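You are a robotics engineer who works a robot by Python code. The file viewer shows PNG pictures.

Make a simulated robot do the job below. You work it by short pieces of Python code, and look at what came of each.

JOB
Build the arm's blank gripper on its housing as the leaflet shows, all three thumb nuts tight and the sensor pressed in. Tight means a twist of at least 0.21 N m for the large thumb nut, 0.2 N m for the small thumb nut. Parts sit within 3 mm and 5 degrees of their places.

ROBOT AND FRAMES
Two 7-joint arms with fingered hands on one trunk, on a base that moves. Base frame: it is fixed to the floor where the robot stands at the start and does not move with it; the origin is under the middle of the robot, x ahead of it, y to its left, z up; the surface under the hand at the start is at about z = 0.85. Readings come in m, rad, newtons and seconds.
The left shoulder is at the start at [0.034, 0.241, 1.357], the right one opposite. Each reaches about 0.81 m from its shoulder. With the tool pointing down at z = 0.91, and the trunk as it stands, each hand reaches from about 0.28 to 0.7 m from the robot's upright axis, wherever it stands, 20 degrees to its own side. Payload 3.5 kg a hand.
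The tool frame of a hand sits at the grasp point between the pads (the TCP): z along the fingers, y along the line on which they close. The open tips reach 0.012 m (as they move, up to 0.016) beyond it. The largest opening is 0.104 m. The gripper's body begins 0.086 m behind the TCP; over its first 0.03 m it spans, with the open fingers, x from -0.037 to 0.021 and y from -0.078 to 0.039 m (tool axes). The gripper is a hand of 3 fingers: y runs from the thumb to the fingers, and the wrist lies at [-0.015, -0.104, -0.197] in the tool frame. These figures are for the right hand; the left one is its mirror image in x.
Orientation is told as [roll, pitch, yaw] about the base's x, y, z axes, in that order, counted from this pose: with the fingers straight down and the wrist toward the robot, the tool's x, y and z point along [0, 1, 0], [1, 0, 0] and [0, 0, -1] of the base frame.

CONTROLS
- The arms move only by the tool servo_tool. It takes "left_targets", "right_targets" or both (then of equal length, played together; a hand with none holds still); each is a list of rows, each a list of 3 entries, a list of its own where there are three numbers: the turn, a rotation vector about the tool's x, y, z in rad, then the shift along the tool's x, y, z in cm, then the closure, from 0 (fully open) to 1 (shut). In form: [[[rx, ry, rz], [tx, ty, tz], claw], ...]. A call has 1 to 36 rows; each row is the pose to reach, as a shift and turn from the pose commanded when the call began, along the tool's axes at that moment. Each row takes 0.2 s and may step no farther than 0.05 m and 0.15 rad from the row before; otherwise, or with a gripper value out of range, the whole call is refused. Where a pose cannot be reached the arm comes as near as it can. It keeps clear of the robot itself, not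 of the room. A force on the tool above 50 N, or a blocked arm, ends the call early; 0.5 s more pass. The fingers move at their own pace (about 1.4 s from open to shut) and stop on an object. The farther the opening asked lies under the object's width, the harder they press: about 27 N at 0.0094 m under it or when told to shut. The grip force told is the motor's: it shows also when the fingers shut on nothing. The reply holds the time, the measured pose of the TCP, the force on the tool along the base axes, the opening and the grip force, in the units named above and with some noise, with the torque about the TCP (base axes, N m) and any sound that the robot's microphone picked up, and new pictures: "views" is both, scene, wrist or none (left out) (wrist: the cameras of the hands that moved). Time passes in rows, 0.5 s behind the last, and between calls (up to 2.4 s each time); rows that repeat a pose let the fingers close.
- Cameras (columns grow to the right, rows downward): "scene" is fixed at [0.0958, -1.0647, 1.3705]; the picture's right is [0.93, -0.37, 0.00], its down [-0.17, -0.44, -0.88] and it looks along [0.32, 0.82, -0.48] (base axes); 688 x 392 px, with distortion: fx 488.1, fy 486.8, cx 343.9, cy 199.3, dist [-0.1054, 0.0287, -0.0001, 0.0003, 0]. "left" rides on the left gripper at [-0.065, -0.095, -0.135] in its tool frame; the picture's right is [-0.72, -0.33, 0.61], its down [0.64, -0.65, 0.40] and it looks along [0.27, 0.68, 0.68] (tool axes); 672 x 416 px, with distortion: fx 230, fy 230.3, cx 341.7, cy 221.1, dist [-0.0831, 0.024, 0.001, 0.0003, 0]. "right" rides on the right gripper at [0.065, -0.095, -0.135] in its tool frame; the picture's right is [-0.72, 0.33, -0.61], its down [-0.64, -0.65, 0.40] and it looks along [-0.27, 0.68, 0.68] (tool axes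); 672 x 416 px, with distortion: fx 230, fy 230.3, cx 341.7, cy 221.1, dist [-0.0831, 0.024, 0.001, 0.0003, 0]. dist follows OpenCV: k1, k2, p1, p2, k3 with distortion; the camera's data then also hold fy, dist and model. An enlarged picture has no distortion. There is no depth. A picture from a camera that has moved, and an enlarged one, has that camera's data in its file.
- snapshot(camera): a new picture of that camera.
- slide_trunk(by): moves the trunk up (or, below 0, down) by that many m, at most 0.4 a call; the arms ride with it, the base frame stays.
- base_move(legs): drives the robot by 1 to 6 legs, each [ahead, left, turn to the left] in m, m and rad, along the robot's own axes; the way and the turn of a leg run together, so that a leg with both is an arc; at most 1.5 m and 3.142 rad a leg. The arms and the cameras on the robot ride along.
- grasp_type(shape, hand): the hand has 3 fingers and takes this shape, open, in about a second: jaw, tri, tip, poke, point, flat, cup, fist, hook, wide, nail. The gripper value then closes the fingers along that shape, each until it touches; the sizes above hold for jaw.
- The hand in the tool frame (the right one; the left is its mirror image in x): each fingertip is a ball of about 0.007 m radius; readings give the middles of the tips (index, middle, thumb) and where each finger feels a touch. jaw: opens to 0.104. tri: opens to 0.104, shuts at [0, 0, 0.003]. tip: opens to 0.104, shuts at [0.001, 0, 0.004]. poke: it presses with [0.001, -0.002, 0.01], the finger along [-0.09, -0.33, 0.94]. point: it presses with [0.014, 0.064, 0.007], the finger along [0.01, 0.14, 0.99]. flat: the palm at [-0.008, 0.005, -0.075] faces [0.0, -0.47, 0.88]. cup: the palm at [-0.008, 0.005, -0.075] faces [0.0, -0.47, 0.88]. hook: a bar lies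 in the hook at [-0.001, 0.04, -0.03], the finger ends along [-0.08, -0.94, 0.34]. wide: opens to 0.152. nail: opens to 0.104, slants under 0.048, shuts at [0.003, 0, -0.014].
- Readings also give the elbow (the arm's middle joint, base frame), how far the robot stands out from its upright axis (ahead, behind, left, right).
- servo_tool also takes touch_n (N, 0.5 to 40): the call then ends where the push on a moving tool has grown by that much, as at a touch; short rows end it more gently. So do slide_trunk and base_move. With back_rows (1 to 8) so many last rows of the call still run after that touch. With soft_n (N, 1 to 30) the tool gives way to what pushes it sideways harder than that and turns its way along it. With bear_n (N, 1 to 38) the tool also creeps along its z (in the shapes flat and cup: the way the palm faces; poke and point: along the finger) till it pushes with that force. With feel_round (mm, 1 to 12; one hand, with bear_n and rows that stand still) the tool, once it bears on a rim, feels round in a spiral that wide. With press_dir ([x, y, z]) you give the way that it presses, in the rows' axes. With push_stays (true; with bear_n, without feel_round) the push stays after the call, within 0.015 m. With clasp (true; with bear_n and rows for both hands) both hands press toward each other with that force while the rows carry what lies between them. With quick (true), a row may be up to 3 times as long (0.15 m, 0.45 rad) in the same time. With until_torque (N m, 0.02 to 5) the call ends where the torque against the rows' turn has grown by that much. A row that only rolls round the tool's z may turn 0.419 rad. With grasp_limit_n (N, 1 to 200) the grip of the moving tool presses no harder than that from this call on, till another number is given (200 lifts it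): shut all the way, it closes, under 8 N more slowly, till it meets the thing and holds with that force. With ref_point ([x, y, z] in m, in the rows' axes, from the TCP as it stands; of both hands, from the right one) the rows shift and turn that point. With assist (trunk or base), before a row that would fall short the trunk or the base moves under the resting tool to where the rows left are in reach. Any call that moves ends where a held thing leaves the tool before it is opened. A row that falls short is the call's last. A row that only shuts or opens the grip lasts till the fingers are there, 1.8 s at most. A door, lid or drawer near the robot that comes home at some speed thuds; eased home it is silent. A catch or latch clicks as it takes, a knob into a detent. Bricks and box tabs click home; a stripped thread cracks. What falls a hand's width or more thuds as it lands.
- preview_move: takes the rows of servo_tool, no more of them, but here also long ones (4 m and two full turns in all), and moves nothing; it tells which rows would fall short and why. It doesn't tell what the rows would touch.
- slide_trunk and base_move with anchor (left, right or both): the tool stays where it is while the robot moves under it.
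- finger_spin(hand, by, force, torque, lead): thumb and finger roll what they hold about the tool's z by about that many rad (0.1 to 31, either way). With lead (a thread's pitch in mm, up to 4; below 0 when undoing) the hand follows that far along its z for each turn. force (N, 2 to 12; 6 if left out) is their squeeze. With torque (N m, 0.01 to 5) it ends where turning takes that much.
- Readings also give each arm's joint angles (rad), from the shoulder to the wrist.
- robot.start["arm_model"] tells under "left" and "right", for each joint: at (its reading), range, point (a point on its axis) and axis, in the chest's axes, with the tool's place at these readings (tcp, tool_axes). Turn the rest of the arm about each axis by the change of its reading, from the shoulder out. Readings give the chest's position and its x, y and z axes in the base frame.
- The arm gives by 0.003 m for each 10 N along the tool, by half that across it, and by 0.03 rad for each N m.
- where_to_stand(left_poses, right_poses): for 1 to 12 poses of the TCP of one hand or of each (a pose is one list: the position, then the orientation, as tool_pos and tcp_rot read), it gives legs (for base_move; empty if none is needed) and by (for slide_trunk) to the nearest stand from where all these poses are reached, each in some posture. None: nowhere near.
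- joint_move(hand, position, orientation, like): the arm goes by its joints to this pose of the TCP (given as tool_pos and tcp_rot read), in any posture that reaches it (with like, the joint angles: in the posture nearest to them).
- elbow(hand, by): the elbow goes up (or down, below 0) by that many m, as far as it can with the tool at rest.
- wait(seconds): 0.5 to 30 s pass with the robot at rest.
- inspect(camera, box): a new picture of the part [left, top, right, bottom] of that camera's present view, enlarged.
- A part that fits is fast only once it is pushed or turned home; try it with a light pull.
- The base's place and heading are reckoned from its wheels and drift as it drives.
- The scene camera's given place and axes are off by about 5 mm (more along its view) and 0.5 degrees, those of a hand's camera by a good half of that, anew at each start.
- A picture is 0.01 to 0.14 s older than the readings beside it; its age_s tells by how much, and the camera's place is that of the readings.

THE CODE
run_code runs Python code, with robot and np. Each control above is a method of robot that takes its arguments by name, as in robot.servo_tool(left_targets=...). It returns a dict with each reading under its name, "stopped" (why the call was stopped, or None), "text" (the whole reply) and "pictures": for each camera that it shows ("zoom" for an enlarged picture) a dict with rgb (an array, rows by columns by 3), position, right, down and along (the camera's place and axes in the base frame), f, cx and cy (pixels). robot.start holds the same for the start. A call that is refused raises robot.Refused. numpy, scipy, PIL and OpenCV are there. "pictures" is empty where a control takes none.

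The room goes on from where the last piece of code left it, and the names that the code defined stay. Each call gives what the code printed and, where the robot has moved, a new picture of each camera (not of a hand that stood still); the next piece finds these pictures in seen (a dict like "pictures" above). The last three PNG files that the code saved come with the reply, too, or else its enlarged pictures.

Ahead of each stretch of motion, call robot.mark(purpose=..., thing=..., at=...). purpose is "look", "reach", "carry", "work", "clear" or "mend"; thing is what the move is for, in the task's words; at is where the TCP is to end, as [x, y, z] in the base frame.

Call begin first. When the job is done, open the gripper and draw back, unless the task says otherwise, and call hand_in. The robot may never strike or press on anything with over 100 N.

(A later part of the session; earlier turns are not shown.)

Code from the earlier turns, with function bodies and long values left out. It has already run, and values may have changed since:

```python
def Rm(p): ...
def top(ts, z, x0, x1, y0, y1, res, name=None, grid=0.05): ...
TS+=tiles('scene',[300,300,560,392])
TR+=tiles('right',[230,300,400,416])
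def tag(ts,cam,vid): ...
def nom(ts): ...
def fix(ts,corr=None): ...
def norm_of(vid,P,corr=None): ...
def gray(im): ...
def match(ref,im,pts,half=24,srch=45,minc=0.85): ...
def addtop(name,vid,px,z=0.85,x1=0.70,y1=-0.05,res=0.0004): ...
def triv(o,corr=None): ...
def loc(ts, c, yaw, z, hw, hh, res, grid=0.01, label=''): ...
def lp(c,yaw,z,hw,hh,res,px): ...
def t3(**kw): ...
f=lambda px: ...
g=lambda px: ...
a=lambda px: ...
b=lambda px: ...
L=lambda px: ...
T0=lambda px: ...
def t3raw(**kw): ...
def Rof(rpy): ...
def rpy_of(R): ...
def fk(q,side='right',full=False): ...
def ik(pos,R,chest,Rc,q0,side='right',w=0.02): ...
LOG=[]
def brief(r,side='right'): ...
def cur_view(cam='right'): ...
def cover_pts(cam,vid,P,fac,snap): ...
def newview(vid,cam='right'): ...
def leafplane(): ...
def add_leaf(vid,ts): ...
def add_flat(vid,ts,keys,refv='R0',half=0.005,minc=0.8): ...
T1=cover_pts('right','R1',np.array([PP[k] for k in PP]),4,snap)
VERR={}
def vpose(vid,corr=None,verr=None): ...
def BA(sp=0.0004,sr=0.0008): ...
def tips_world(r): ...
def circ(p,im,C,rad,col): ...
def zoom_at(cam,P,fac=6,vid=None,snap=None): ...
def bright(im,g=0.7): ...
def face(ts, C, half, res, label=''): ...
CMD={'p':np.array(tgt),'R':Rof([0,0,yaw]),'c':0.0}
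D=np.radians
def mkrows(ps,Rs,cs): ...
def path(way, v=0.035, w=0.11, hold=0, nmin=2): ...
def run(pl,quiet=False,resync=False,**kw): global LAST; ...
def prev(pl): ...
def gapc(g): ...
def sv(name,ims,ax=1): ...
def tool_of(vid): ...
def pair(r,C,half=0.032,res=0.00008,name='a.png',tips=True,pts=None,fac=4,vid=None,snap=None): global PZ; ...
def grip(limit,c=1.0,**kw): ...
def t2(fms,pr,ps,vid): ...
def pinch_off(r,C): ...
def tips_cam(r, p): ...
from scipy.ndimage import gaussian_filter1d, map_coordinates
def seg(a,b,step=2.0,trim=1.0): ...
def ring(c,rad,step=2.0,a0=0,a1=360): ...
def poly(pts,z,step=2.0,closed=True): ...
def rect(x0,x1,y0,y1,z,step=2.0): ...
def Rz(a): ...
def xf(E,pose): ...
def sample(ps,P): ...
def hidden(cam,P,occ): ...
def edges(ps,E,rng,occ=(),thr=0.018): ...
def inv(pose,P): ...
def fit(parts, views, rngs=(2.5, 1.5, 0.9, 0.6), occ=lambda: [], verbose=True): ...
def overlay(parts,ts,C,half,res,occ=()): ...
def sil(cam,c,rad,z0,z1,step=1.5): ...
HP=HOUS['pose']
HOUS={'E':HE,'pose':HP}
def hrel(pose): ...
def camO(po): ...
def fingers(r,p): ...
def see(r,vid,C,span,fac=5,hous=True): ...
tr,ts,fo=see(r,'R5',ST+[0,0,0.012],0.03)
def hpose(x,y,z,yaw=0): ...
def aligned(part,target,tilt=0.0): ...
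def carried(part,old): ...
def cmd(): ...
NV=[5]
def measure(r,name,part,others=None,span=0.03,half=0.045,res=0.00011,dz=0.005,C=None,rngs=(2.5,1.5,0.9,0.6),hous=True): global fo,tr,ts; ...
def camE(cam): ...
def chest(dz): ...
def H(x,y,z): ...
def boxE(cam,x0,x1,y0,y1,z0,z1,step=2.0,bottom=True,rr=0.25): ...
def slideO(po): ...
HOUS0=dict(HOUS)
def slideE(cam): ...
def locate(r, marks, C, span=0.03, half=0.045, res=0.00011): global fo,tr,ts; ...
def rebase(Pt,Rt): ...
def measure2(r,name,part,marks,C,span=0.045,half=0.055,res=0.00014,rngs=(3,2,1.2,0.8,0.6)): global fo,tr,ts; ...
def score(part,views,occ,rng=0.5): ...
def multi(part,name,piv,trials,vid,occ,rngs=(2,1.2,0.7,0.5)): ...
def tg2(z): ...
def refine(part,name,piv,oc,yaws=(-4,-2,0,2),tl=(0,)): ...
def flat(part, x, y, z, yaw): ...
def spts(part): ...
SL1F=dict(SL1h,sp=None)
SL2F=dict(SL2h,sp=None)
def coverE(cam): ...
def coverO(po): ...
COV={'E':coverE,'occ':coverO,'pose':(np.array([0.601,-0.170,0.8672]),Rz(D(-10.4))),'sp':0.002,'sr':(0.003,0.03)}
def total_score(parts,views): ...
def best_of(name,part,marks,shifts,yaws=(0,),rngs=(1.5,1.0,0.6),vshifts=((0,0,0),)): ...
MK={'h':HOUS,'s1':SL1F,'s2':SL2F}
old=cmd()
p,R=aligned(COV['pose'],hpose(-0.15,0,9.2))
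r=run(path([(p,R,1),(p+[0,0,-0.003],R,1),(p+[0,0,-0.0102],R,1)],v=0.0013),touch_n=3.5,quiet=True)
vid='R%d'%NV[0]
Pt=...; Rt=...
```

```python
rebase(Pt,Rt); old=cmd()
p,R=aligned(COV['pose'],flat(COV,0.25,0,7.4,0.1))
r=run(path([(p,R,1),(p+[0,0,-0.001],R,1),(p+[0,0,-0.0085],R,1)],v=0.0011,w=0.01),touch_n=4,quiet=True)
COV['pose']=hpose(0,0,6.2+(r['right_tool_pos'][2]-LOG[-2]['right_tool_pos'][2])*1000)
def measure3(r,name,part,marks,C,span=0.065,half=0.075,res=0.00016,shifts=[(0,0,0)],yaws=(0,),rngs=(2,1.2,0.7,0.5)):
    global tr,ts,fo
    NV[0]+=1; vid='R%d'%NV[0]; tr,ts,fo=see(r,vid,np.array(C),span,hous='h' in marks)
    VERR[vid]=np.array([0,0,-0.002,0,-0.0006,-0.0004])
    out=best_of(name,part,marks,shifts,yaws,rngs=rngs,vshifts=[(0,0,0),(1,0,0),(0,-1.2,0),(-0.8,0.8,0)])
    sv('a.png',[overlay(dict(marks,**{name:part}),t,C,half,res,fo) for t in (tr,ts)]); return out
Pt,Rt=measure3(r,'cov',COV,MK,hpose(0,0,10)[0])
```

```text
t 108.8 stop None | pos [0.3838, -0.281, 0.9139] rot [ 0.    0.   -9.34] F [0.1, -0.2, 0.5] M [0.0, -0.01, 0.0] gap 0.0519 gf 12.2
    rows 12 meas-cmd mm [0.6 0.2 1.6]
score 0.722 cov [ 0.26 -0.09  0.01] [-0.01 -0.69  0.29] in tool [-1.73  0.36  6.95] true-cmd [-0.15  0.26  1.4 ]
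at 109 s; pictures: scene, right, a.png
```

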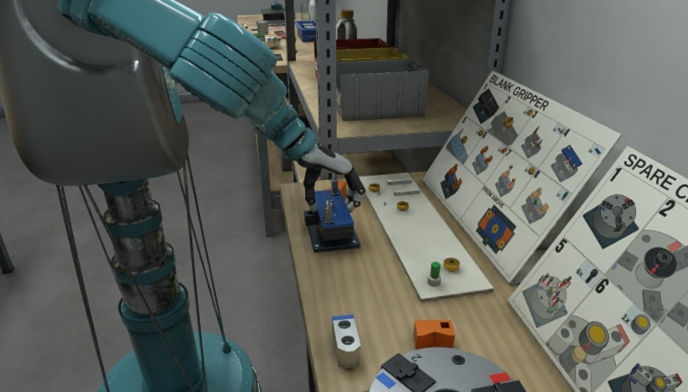

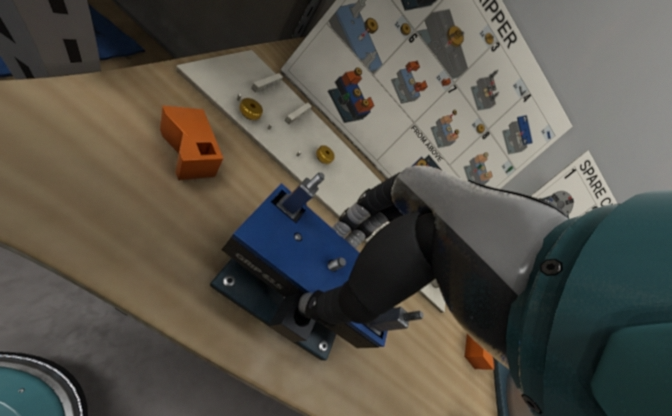

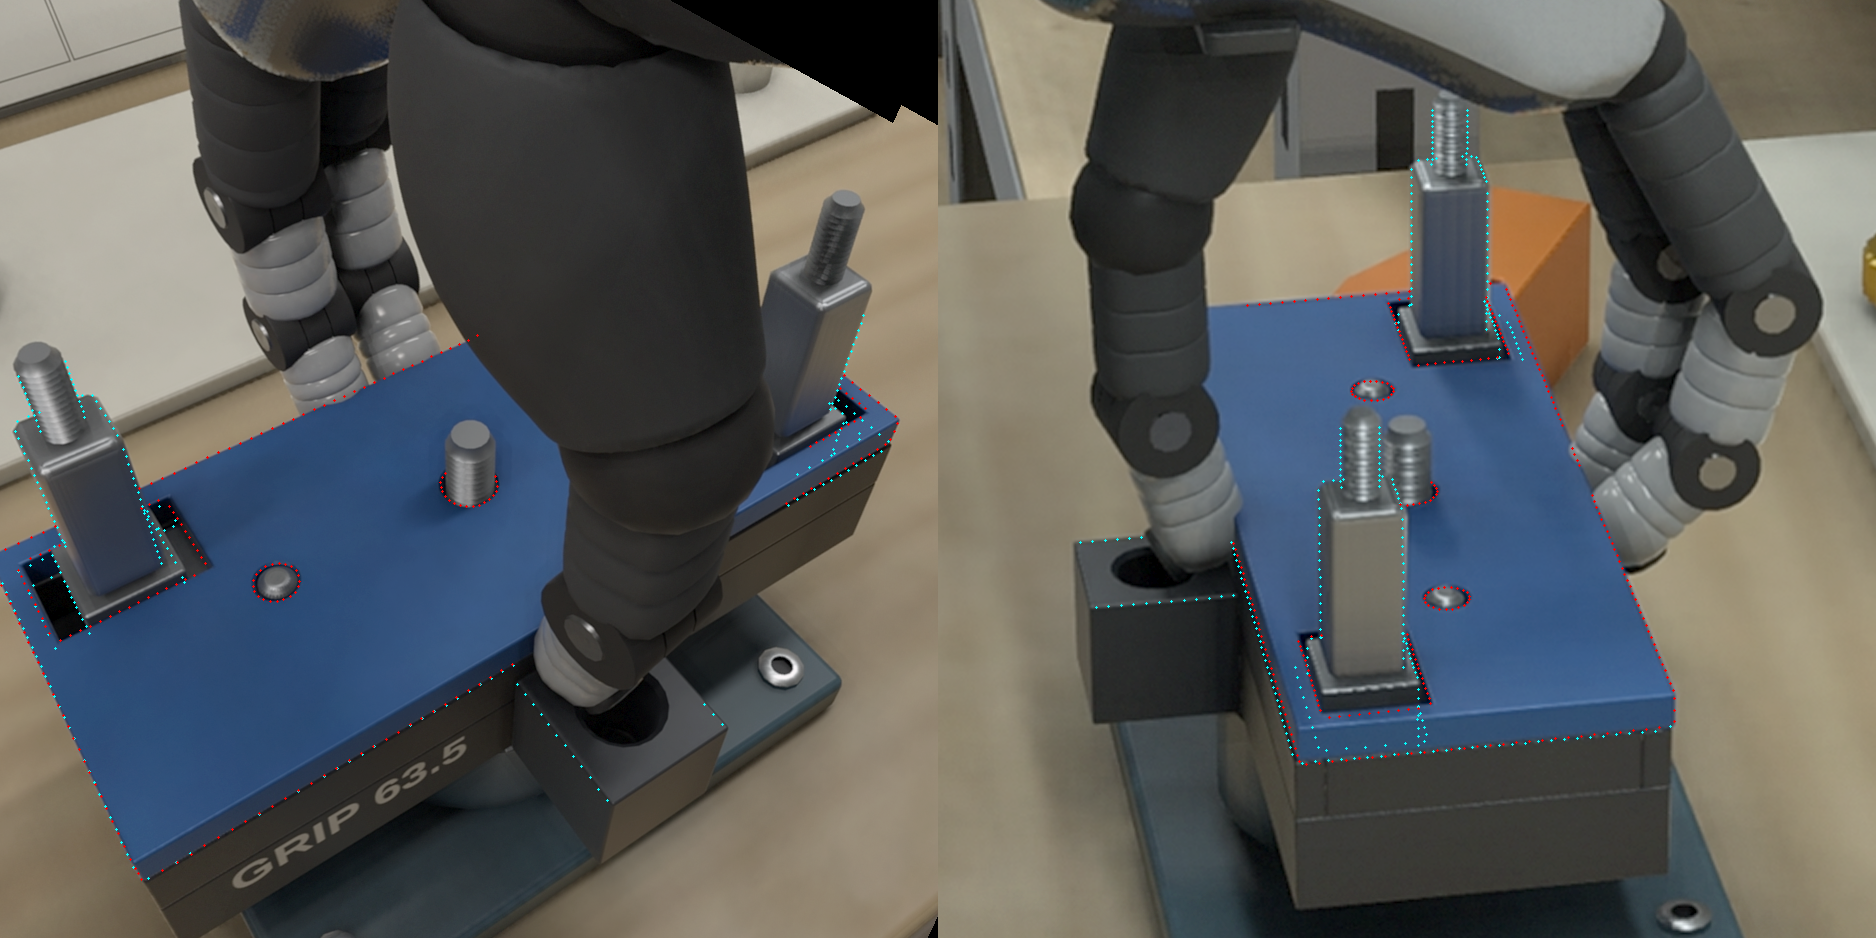

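```python
rebase(Pt,Rt); p=CMD['p'].copy()
robot.mark(purpose='clear',thing='cover (leaflet step 4)',at=[float(p[0]),float(p[1]),0.98])
r=run(([p+[0,0,0.0005],p+[0,0,0.002],p+[0,0,0.008],p+[0,0,0.024],p+[0.002,0,0.046],p+[0.006,-0.002,0.062],p+[0.010,-0.004,0.068]],[CMD['R']]*7,[gapc(0.062),gapc(0.066),gapc(0.068),gapc(0.072),gapc(0.08),gapc(0.088),gapc(0.092)]),quiet=True)
COV['pose']=hpose(0,0,0); COV['sr']=(0.01,0.02)
Pt,Rt=measure3(r,'cov',COV,MK,hpose(0,0,14)[0])
COVF=dict(COV,sp=None)
def mknut(Rk,rh,h=13.6,h0=3.2):
    def E(cam):
        az=np.degrees(np.arctan2(cam[1],cam[0]))
        return np.vstack([ring((0,0,h),Rk-0.25,1.2,az+95,az+265),ring((0,0,h0),Rk-0.25,1.2,az-80,az+80),sil(cam,np.zeros(2),Rk-0.1,h0,h,1),ring((0,0,h),rh,0.7)])
    return E,(lambda po:[('c',po,(-Rk+0.8,-Rk+0.8,h0+0.2),(Rk-0.8,Rk-0.8,h-0.2))])
eL,oL=mknut(14.3,4.3); eS,oS=mknut(13.0,3.3)
NL={'E':eL,'occ':oL,'pose':(np.array([0.5338,-0.4795,0.8575]),np.eye(3)),'sp':0.002,'sr':(0.002,0.001)}
NA={'E':eS,'occ':oS,'pose':(np.array([0.5348,-0.1537,0.8565]),np.eye(3)),'sp':0.002,'sr':(0.002,0.001)}
NB={'E':eS,'occ':oS,'pose':(np.array([0.5540,-0.2562,0.8567]),np.eye(3)),'sp':0.002,'sr':(0.002,0.001)}
fit({'L':NL,'A':NA,'B':NB,'h':HOUS0},{'S0':(TS,False),'R0':(TR,True),'R1':(T1,True)},rngs=(1.8,1.0,0.6))
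for n_ in (NL,NA,NB): print(n_['pose'][0].round(4))
sv('b.png',[np.concatenate([overlay({'n':n_},t,n_['pose'][0]+[0,0,0.007],0.02,0.00008) for n_ in (NL,NA,NB)],1) for t in (T1,TS)],0)
# thread pitch from the stripes on the studs
for nm,(x,y,z0,z1,rad) in {'centre':(0,0,6.5,15.5,4),'post':(16.15,54.1,37.5,48.5,3)}.items():
    ps=fix(tr); out=[]
    for ps in (fix(tr),fix(ts)):
        c=hpose(x,y,0)[0]; d=ps[0]['position']-c; d[2]=0; d/=np.linalg.norm(d); zz=np.arange(z0,z1,0.02)
        v=sample(ps,c+d*rad/1000+np.outer(zz/1000,[0,0,1])).mean(1); v=np.nan_to_num(v-np.nanmean(v)); v=(v-gaussian_filter1d(v,40))*np.hanning(len(v))
        pp=np.arange(0.6,2.5,0.01); out.append(pp[np.argmax([abs((v*np.exp(2j*np.pi*zz/q)).sum()) for q in pp])].round(2))
    print(nm,'stripe pitch',out)
```

```text
t 111.2 stop None | pos [0.3929, -0.2854, 0.981] rot [ 0.    0.11 -9.45] F [-0.6, 0.0, -0.2] M [0.03, 0.0, -0.02] gap 0.0943 gf 0.0
    rows 7 meas-cmd mm [-0.1 -0.4 -0.7]
score 0.741 cov [ 0.16 -0.09  0.05] [ 0.06 -0.91  0.21] in tool [-0.09 -9.87 73.21] true-cmd [-0.28  0.56 -1.7 ]
  S0/L n=103 in=63; S0/A n=92 in=43; S0/B n=100 in=48; R0/L n=100 in=62; R0/A n=91 in=50; R0/B n=88 in=45; R0/h n=435 in=389; R1/L n=90 in=54; R1/A n=87 in=50; R1/B n=78 in=51; R1/h n=436 in=387
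  view R0 err mm [-0.18 -0.   -0.9 ] mrad [ 0.8 -2.1 -1.5]
  view R1 err mm [-0.16 -0.41 -0.39] mrad [ 0.6 -0.4 -2.4]
[ 0.5344 -0.479   0.8576]
[ 0.5345 -0.1538  0.8557]
[ 0.5542 -0.256   0.8555]
centre stripe pitch [np.float64(2.02), np.float64(1.24)]
post stripe pitch [np.float64(1.5), np.float64(2.33)]
at 111 s; pictures: scene, right, a.png, b.png
```

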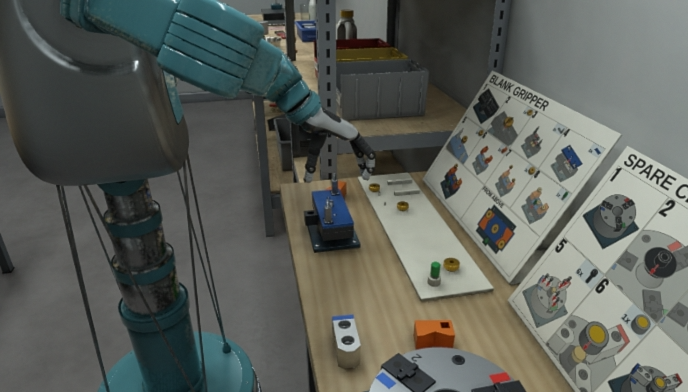

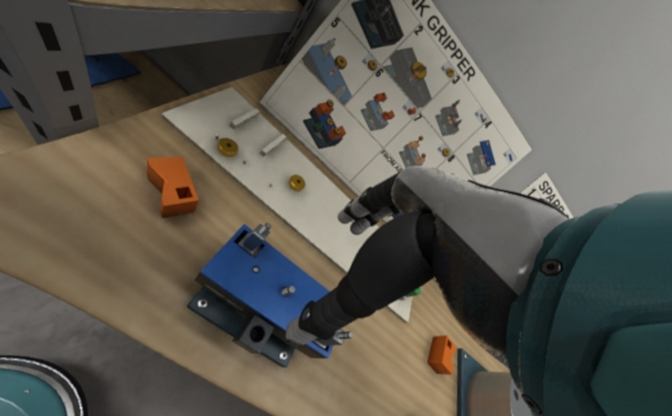

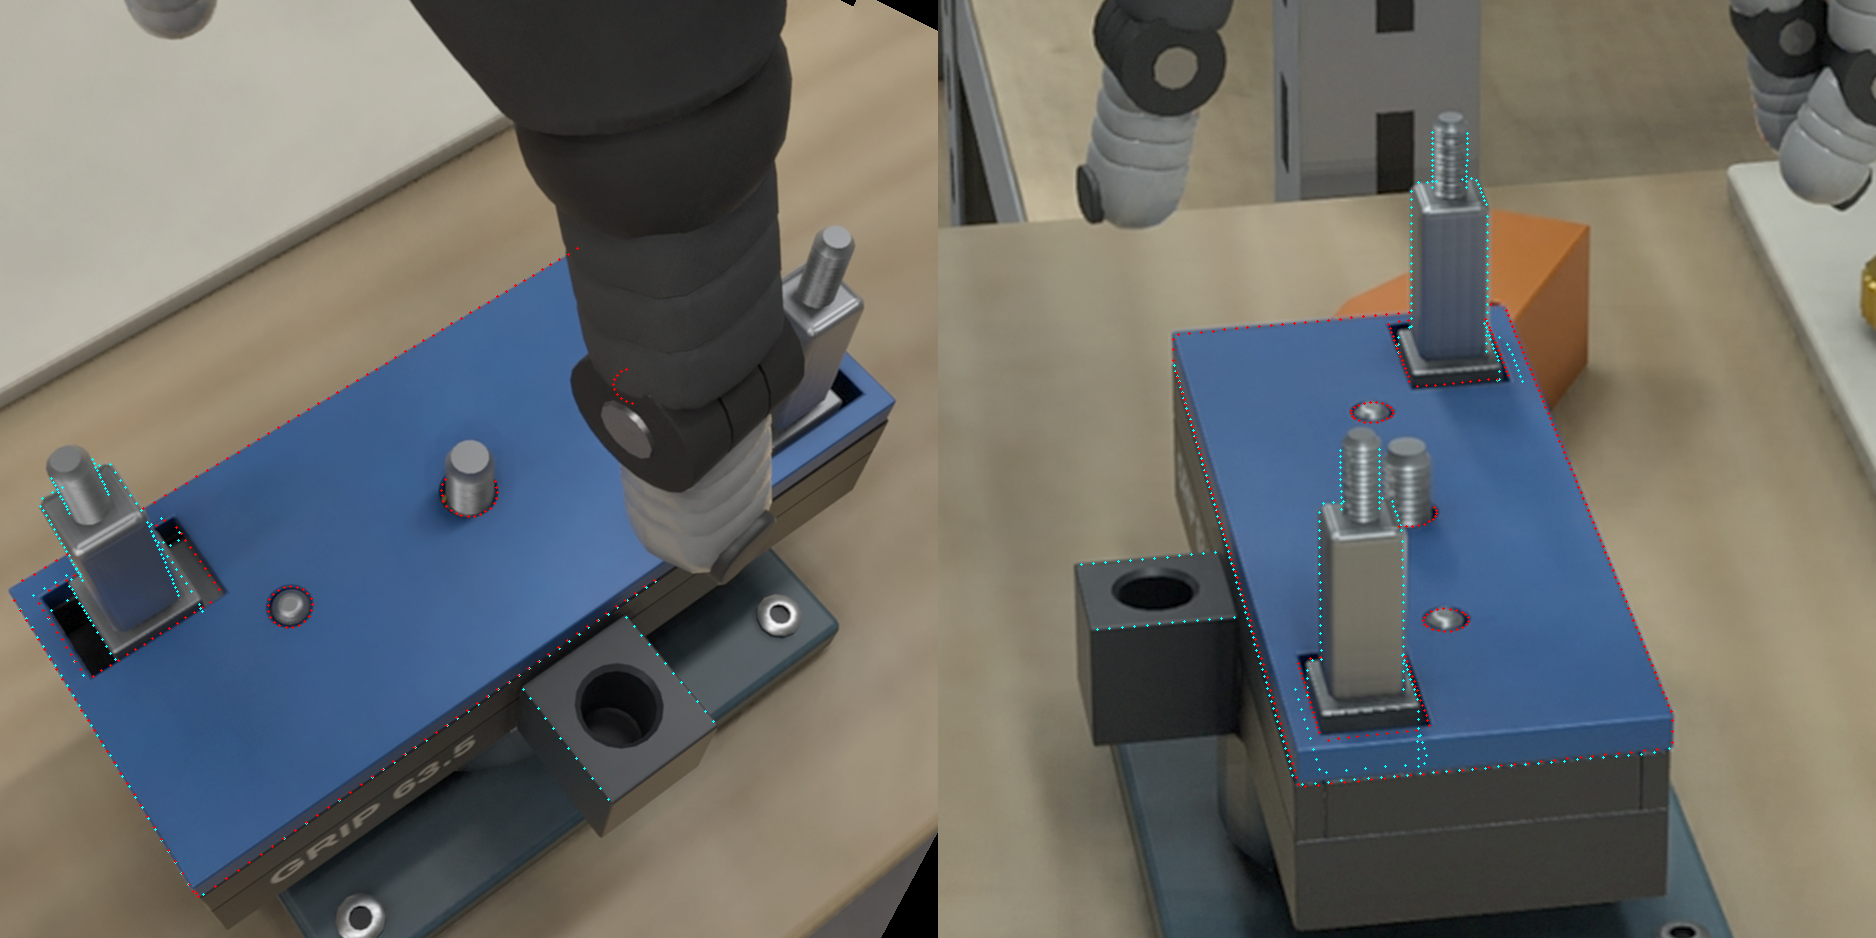

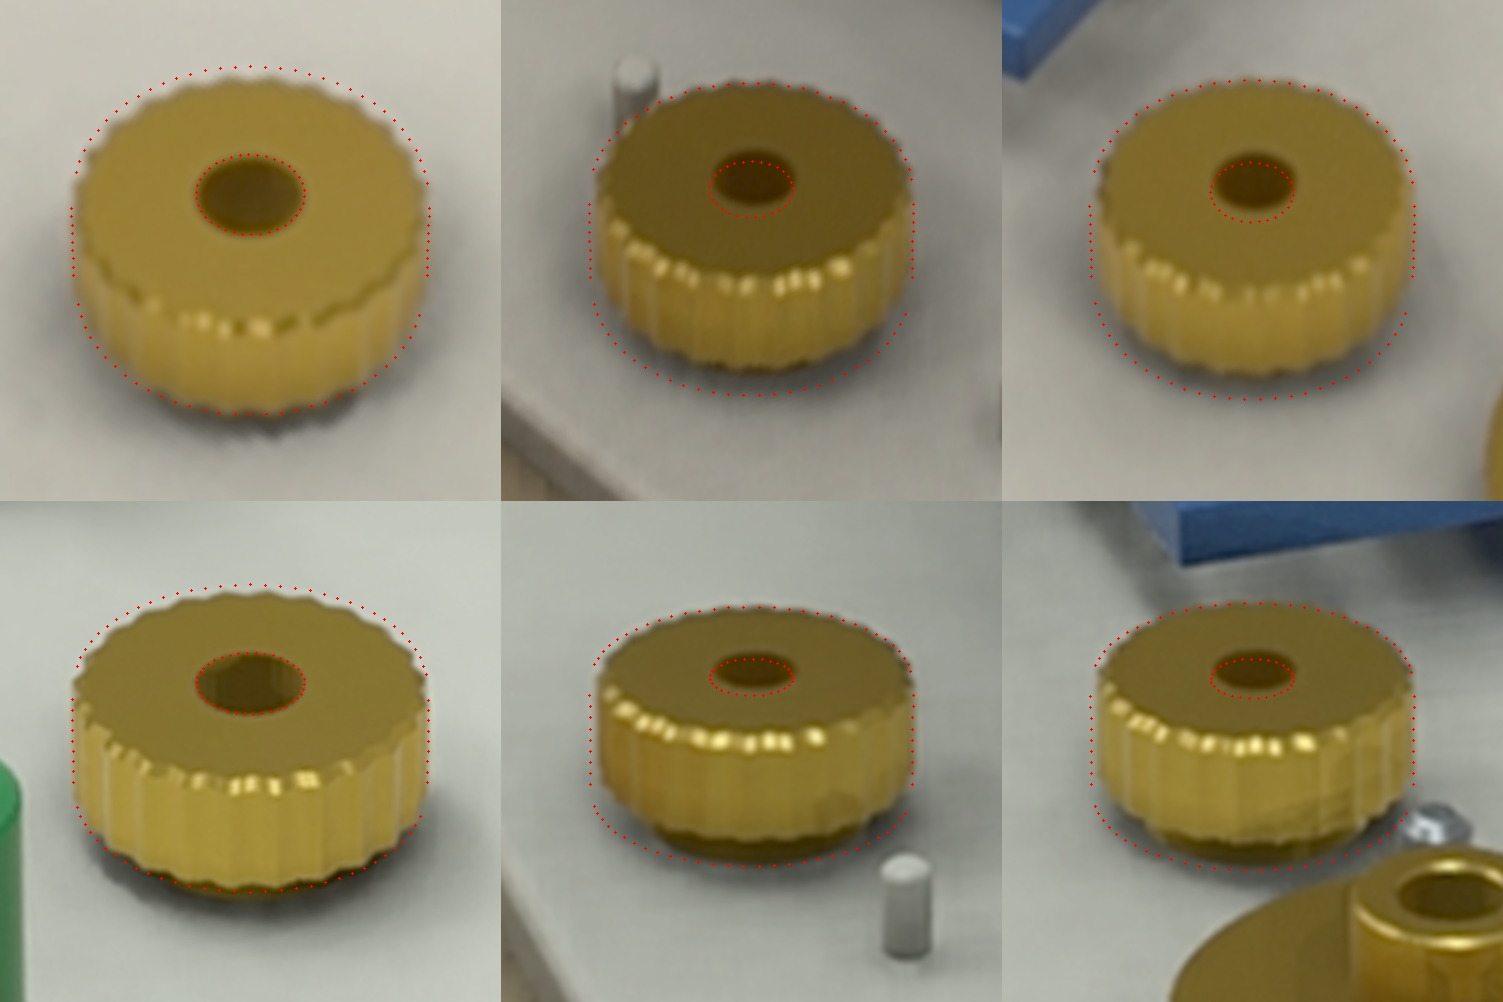

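```python
def mknut(Rk,rh,h,h0):
    def E(cam):
        az=np.degrees(np.arctan2(cam[1],cam[0]))
        return np.vstack([ring((0,0,h),Rk-0.9,1.2,az+105,az+255),ring((0,0,h0),Rk-0.45,1.2,az-75,az+75),sil(cam,np.zeros(2),Rk-0.1,h0+0.5,h-0.8,0.8),ring((0,0,h),rh,0.6)])
    return E,(lambda po:[('c',po,(-Rk+1.2,-Rk+1.2,h0+0.2),(Rk-1.2,Rk-1.2,h-0.2))])
eL,oL=mknut(14.15,4.3,13.6,3.2); eS,oS=mknut(12.65,3.3,13.6,4.0)
NL.update(E=eL,occ=oL); 
for n_ in (NA,NB): n_.update(E=eS,occ=oS,pose=(n_['pose'][0]+[0,0,0.001],np.eye(3)))
fit({'L':NL,'A':NA,'B':NB,'h':HOUS0},{'S0':(TS,False),'R0':(TR,True),'R1':(T1,True)},rngs=(1.2,0.8,0.5))
for n_ in (NL,NA,NB): print(n_['pose'][0].round(4))
sv('b.png',[np.concatenate([overlay({'n':n_},t,n_['pose'][0]+[0,0,0.007],0.02,0.0001) for n_ in (NL,NA,NB)],1) for t in (T1,TS)],0)
rebase(Pt,Rt); gn=NL['pose'][0].copy()
robot.mark(purpose='reach',thing='large thumb nut',at=[float(gn[0]),float(gn[1]),0.871])
r=robot.grasp_type(shape='tip',hand='right'); brief(r); CMD['c']=0.0
Rg=Rof([0,0,D(-18)])
pl=path([((0.46,-0.37,0.978),Rg,gapc(0.07)),((gn[0]-0.006,gn[1]+0.008,0.925),Rg,gapc(0.045)),((gn[0],gn[1],0.884),Rg,gapc(0.040))],v=0.028,hold=1)
pv=prev(pl)
if 'every row is in reach' in pv['text']:
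    r=run(pl)
    Pt,Rt=locate(r,{'n':NL},gn+[0,0,0.015],span=0.03,half=0.04,res=0.0001)
    print('knurl middle in tool',(Rt.T@(gn+[0,0,0.0092]-Pt)*1000).round(2))
```

```text
S0/L n=122 in=111; S0/A n=97 in=83; S0/B n=100 in=87; R0/L n=112 in=98; R0/A n=103 in=85; R0/B n=103 in=80; R0/h n=436 in=371; R1/L n=119 in=101; R1/A n=99 in=80; R1/B n=101 in=81; R1/h n=436 in=386
  view R0 err mm [ 0.51  0.21 -0.65] mrad [ 0.3 -0.5 -1.5]
  view R1 err mm [ 0.13 -0.05  0.02] mrad [-0.9  0.8 -2.2]
[ 0.5343 -0.479   0.8576]
[ 0.5349 -0.1537  0.8561]
[ 0.5545 -0.2561  0.8562]
t 112.2 stop None | pos [0.3929, -0.2853, 0.9809] rot [ 0.    0.   -9.34] F [-0.4, 0.5, -0.3] M [0.0, 0.01, -0.02] gap 0.0937 gf 0.1
preview: every row is in reach | right fingertips at the last pose, as now bent (base frame): [[0.591, -0.497, 0.884], [0.529, -0.486, 0.933], [0.48, -0.461, 0.884]]
t 115.5 stop None | pos [0.535, -0.4801, 0.8845] rot [  0.     0.06 -17.65] F [-0.2, -0.2, -0.3] M [-0.01, -0.01, 0.0] gap 0.0399 gf 0.0
    right_fingertips: [[0.0008, 0.0269, 0.0039], [-0.0085, -0.0045, -0.0476], [-0.0003, -0.0275, 0.0023]] | right_joint angles: [1.262, 1.026, -1.859, 1.227, 0.859, -0.476, 1.112] | right joints allow a turn about the tool's z of: [1.571, -0.175] | chest position: [0.0197, -0.0005, 1.318]
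    rows 14 meas-cmd mm [ 0.7 -1.1  0.5]
  R35/n n=96 in=83
  view R35 err mm [-0.1   0.07 -0.17] mrad [0.  0.2 0. ]
tool true [ 0.5344 -0.4789  0.8855] [  0.18  -0.03 -17.73] true-cmd [0.06 0.13 1.47]
knurl middle in tool [-0.2  -0.03 18.69]
at 116 s; pictures: scene, right, b.png, a.png
```

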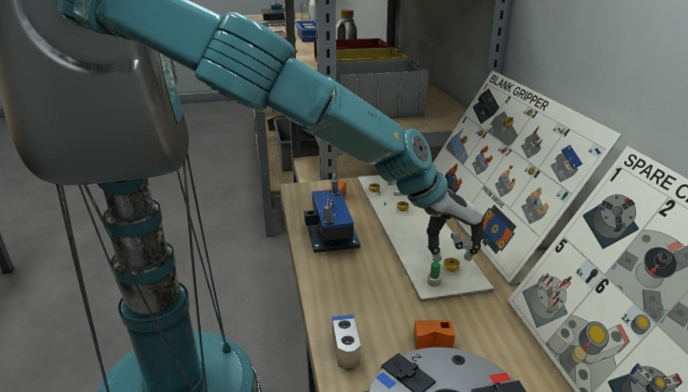

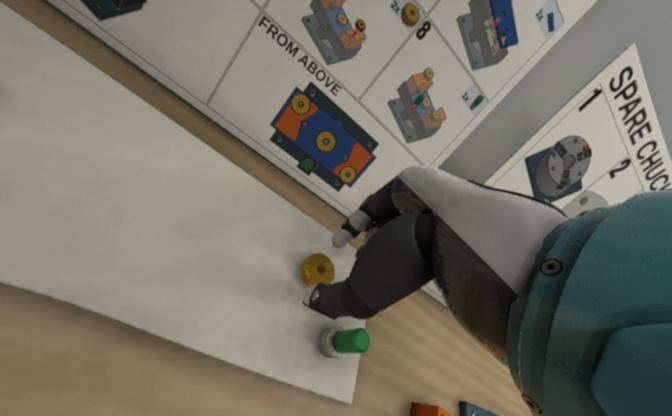

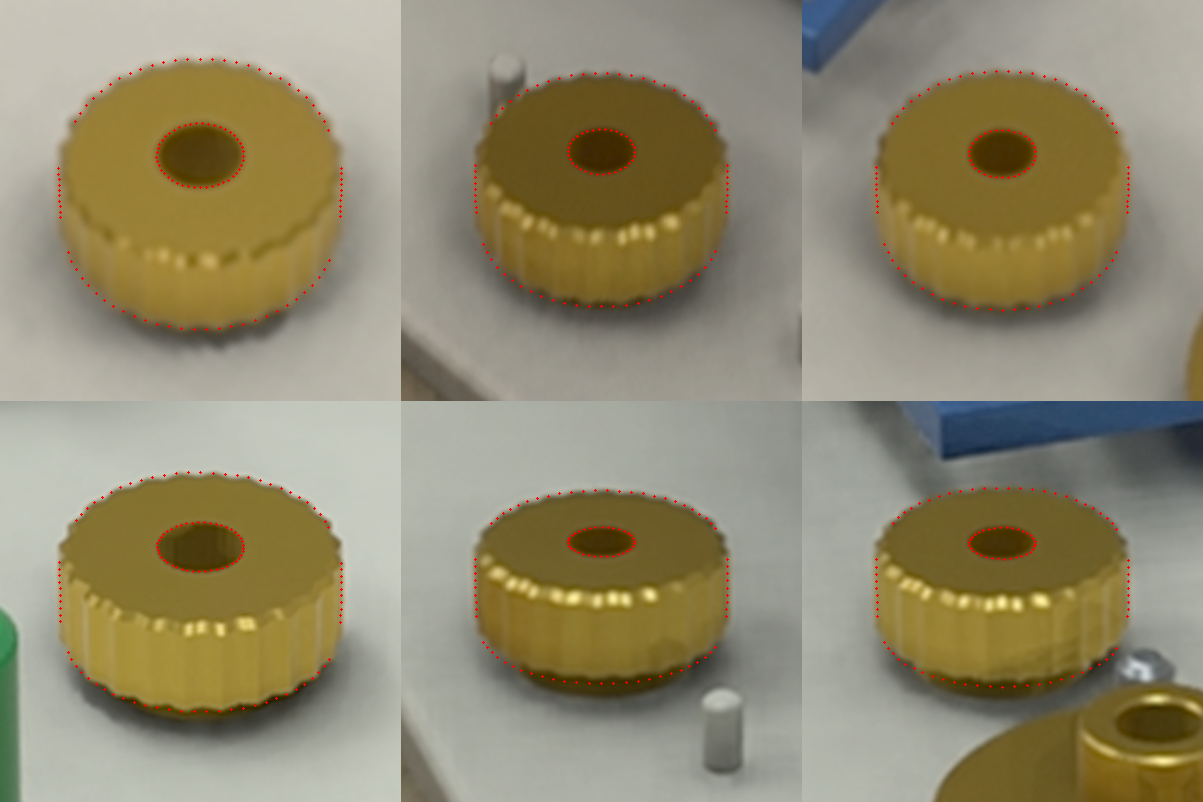

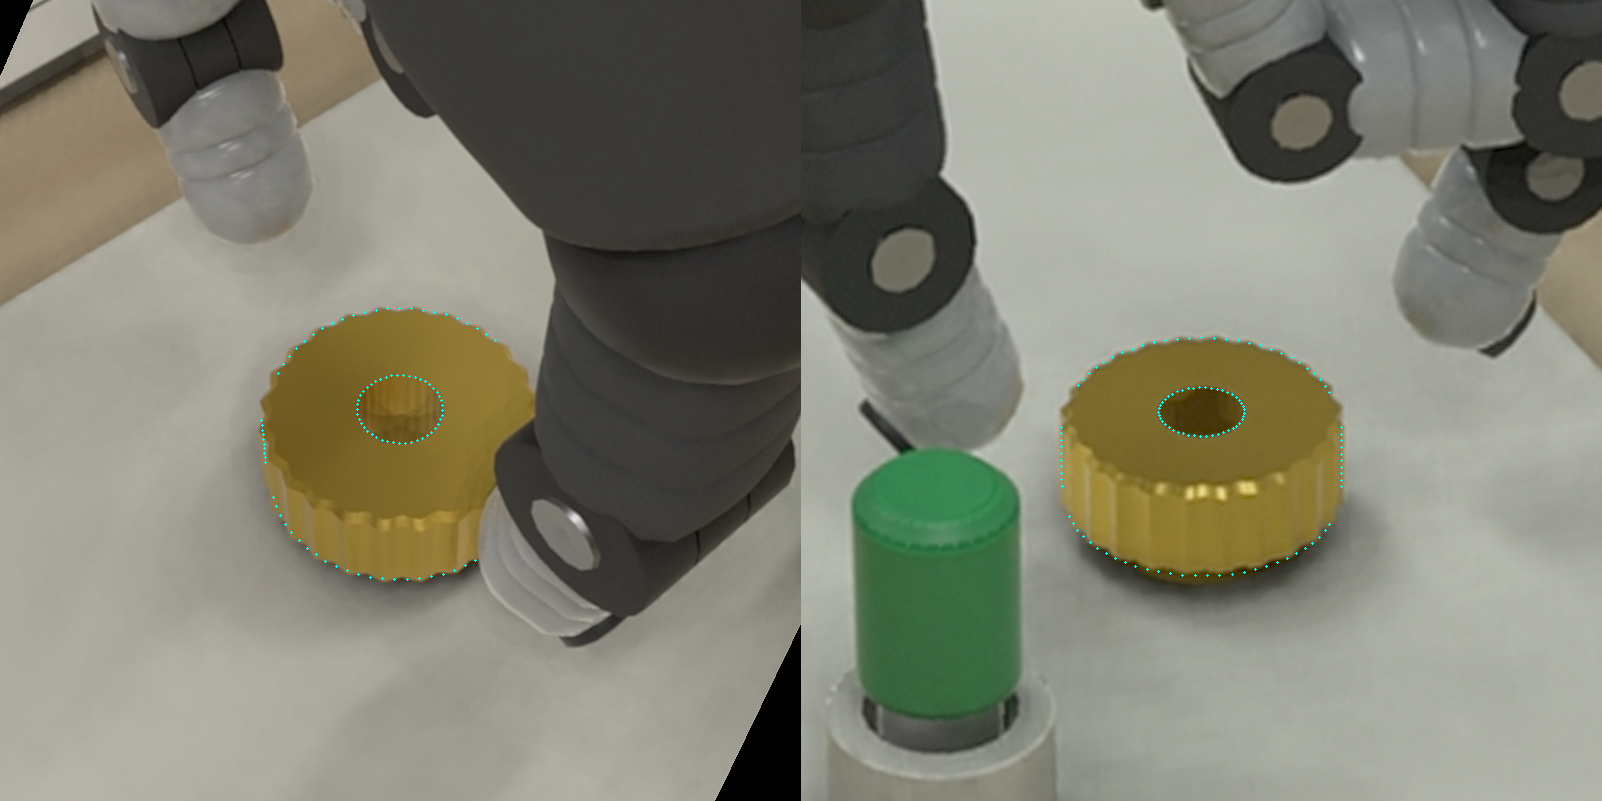

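```python
rebase(Pt,Rt)
NP=np.array([0.0005,0.0005,0.0038])
pg=gn+[0,0,0.0092]-Rg@NP
r=run(path([(pg+[0,0,0.003],Rg,gapc(0.040)),(pg,Rg,gapc(0.036))],v=0.004,hold=1),touch_n=2.5)
Pt,Rt=locate(r,{'n':NL},gn+[0,0,0.01],span=0.03,half=0.04,res=0.0001)
off=(Rt.T@(gn+[0,0,0.0092]-Pt)*1000); print('knurl middle in tool',off.round(2))
if abs(off[0]-0.5)<1.0 and abs(off[1]-0.5)<1.5 and -1.5<off[2]-3.8<1.0:
    r=grip(7)
```

```text
t 117.7 stop None | pos [0.5346, -0.4798, 0.8706] rot [  0.06  -0.06 -18.22] F [0.8, -0.2, 0.1] M [0.0, 0.02, 0.01] gap 0.0358 gf 0.0
    right_fingertips: [[-0.0001, 0.0254, 0.0043], [-0.0085, -0.0045, -0.0476], [-0.0003, -0.0247, 0.0033]] | right_joint angles: [1.223, 0.998, -1.848, 1.185, 0.834, -0.456, 1.141] | right joints allow a turn about the tool's z of: [1.396, -0.175] | chest position: [0.0197, -0.0005, 1.318]
    rows 7 meas-cmd mm [ 0.9 -0.5  0. ]
  R36/n n=86 in=65
  view R36 err mm [-1.76 -0.82 -0.09] mrad [-0.2  0.4 -0.3]
tool true [ 0.5344 -0.4789  0.8711] [  0.06   0.05 -18.14] true-cmd [0.7  0.44 0.47]
knurl middle in tool [-0.14 -0.02  4.27]
t 119.2 stop None | pos [0.5346, -0.4799, 0.8705] rot [  0.06  -0.06 -18.22] F [0.6, 0.0, 0.5] M [0.0, -0.03, -0.05] gap 0.023 gf 6.8
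    right_mean force: [-0.1, 0.15, 0.0] | right_fingertips: [[0.0003, 0.0174, 0.004], [-0.0089, -0.0041, -0.0514], [0.0001, -0.018, 0.003]] | right_touch: [[-0.0008, 0.0146, 0.0034], -, [-0.0004, -0.0118, 0.0031]] | right_joint angles: [1.223, 0.998, -1.848, 1.185, 0.834, -0.456, 1.141] | right joints allow a turn about the tool's z of: [1.396, -0.175] | chest position: [0.0198, -0.0005, 1.318]
    rows 1 meas-cmd mm [ 0.9 -0.6 -0.1]
at 119 s; pictures: scene, right, a.png
```

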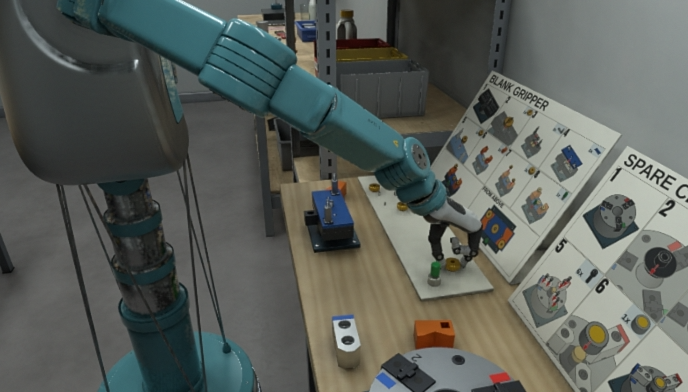

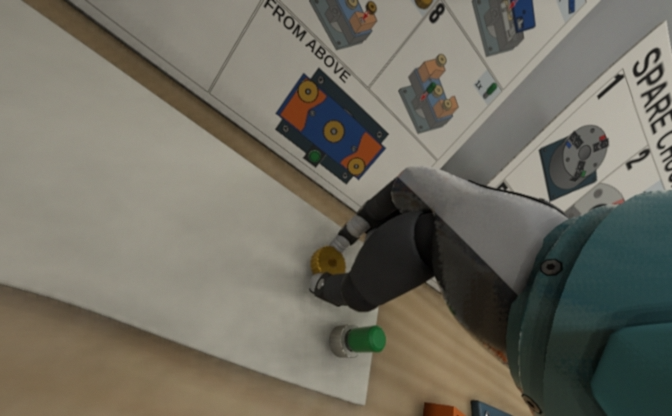

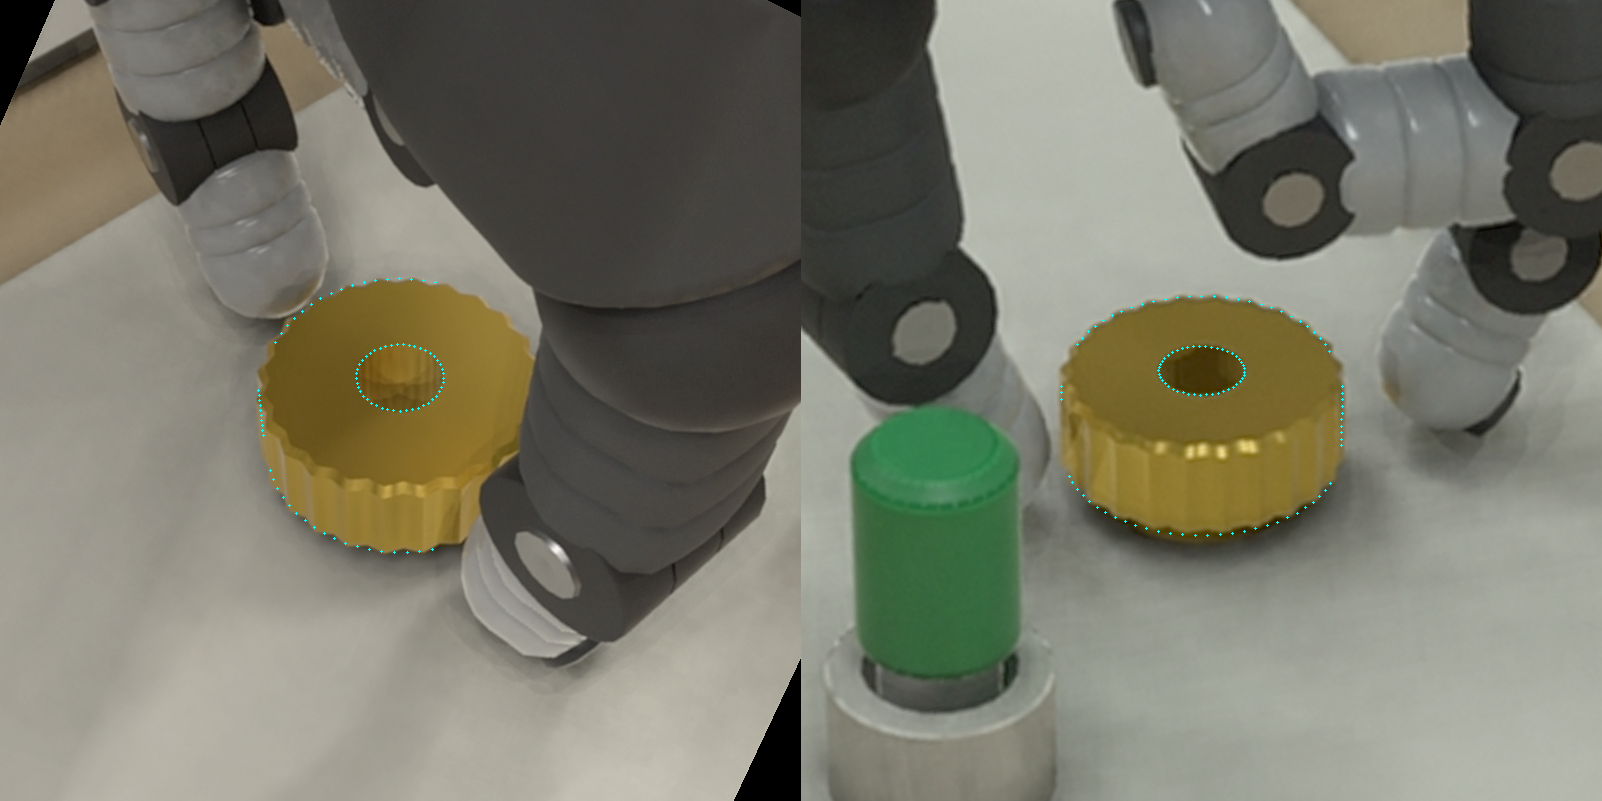

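```python
rebase(Pt,Rt); old=cmd(); p0=CMD['p'].copy()
robot.mark(purpose='carry',thing='large thumb nut',at=[float(HP[0][0]),float(HP[0][1]),0.937])
RH=Rof([0,0,D(-6)]); nin=CMD['R'].T@(NL['pose'][0]-CMD['p'])
at=lambda x,y,z: hpose(x,y,z)[0]-RH@nin
pl=path([(p0+[0,0,0.014],None,1),(p0+[-0.012,0.03,0.055],D(-14),1),(at(70,-25,44),RH,1),(at(8,-2,33),RH,1),(at(0,0,22),RH,1)],v=0.024,hold=1)
pv=prev(pl)
if 'every row is in reach' in pv['text']:
    r=run(pl); NL['pose']=carried(NL['pose'],old); NL['sp']=0.004; NL['sr']=(0.05,0.001)
    MK2={'h':HOUS,'s1':SL1F,'s2':SL2F,'cov':COVF}
    Pt,Rt=measure3(r,'nut',NL,MK2,hpose(0,0,24)[0],span=0.03,half=0.04,res=0.0001,rngs=(2.5,1.5,0.9,0.5))
```

```text
preview: every row is in reach | right fingertips at the last pose, as now bent (base frame): [[0.401, -0.285, 0.937], [0.378, -0.291, 0.993], [0.365, -0.281, 0.938]]
t 122.8 stop None | pos [0.3842, -0.2835, 0.9402] rot [-0.29  0.   -6.02] F [0.2, 0.3, 0.0] M [0.01, 0.02, -0.02] gap 0.0231 gf 6.5
    right_fingertips: [[0.0003, 0.0174, 0.004], [-0.0094, -0.003, -0.0592], [0.0001, -0.018, 0.003]] | right_touch: [[-0.0002, 0.0146, 0.0043], -, [0.0003, -0.0116, 0.0025]] | right_joint angles: [1.267, 1.196, -1.89, 2.258, 0.311, -1.101, 1.611] | right joints allow a turn about the tool's z of: [1.745, -0.698] | chest position: [0.0205, -0.0003, 1.317]
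    rows 17 meas-cmd mm [ 1.4 -1.1 -2. ]
score 0.665 nut [ 2.04 -0.61 19.67] [-0.45  0.89 22.48] in tool [-0.44  1.72 13.8 ] true-cmd [ 0.17 -0.47 -2.  ]
at 123 s; pictures: scene, right, a.png
```

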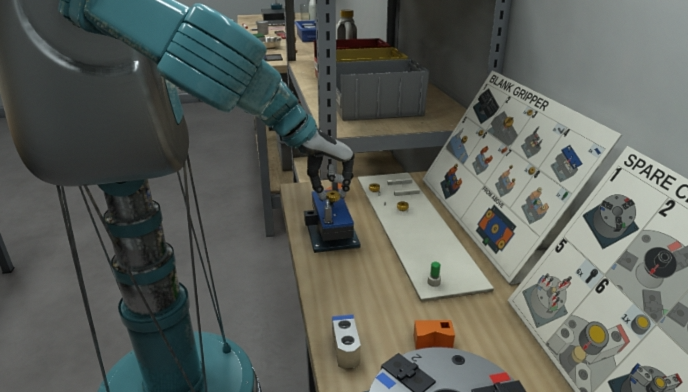

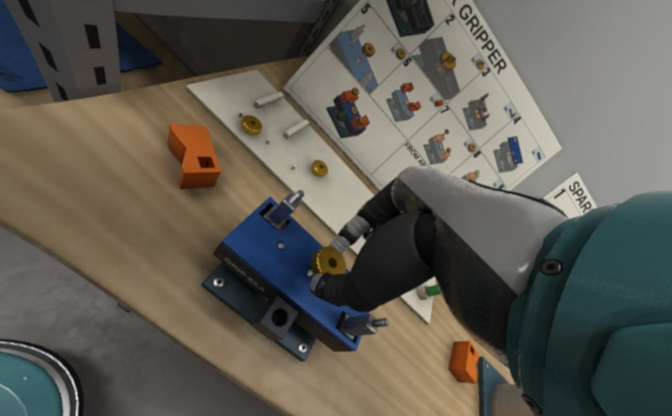

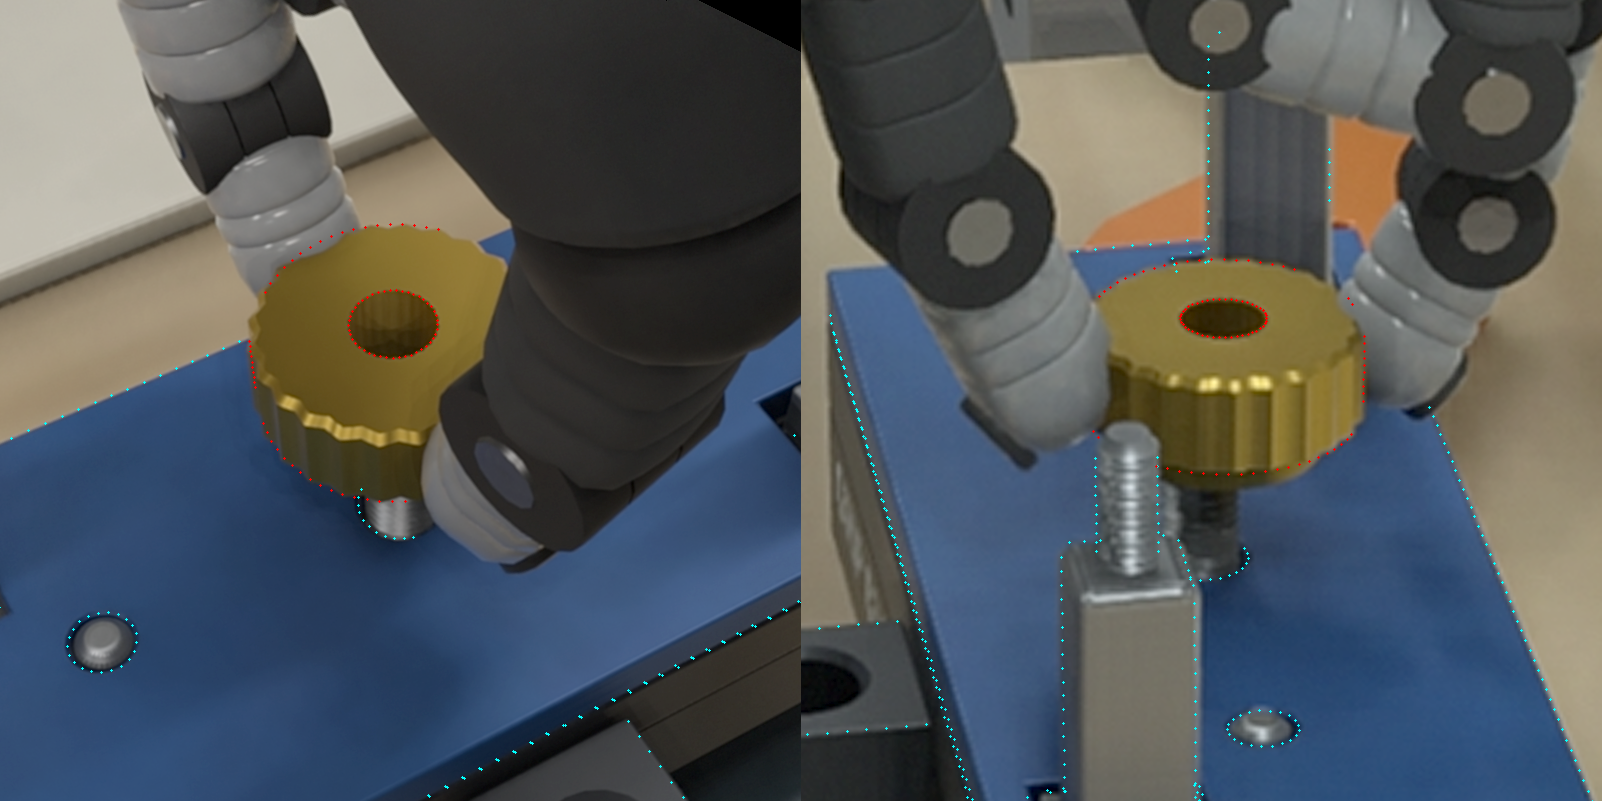

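```python
rebase(Pt,Rt); old=cmd()
p=CMD['p']+hpose(0,0,19.6)[0]-NL['pose'][0]+HP[1]@np.array([0.0002,0,0])
r=run(path([(p,None,1),(p+[0,0,-0.0008],None,1)],v=0.001,hold=1),touch_n=2,quiet=True)
NL['pose']=carried(NL['pose'],old)
Pt,Rt=measure3(r,'nut',NL,MK2,hpose(0,0,24)[0],span=0.03,half=0.04,res=0.0001,rngs=(2,1.2,0.8,0.5))
e=hrel(NL['pose'])[0]
if np.hypot(e[0],e[1])<0.9:
    old=cmd(); p=CMD['p'].copy()
    r=run(([p+[0,0,-0.0007*i] for i in range(1,10)],[CMD['R']]*9,[1]*9),touch_n=2)
    NL['pose']=(NL['pose'][0]+[0,0,r['right_tool_pos'][2]-LOG[-2]['right_tool_pos'][2]],NL['pose'][1])
    Pt,Rt=measure3(r,'nut',NL,MK2,hpose(0,0,22)[0],span=0.03,half=0.04,res=0.0001,rngs=(2,1.2,0.8,0.5))
```

```text
t 124.2 stop None | pos [0.3822, -0.2821, 0.9392] rot [-0.29  0.11 -6.02] F [1.1, 0.5, 0.1] M [0.02, 0.01, -0.05] gap 0.0231 gf 7.6
    rows 6 meas-cmd mm [ 0.9 -0.2 -0.2]
score 0.672 nut [-0.05 -0.17 19.84] [-0.34  0.91 22.49] in tool [-0.36  1.71 13.72] true-cmd [-0.23 -0.2   0.96]
t 126.4 stop None | pos [0.3815, -0.2821, 0.9342] rot [-0.29  0.11 -6.02] F [-1.0, -0.4, -0.9] M [0.02, -0.02, 0.0] gap 0.0228 gf 7.5
    right_fingertips: [[0.0003, 0.0174, 0.004], [-0.0094, -0.003, -0.0592], [0.0001, -0.018, 0.003]] | right_touch: [[-0.0009, 0.0131, 0.0041], -, [0.0004, -0.0119, 0.0032]] | right_joint angles: [1.25, 1.189, -1.892, 2.248, 0.291, -1.096, 1.621] | right joints allow a turn about the tool's z of: [1.745, -0.698] | chest position: [0.0204, -0.0003, 1.317]
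    rows 9 meas-cmd mm [ 0.2 -0.2  1.1]
score 0.666 nut [ 0.28 -0.2  13.13] [-1.000e-02  6.200e-01  2.249e+01] in tool [-0.3   1.78 13.78] true-cmd [ 0.02 -0.38  0.61]
at 126 s; pictures: scene, right, a.png
```

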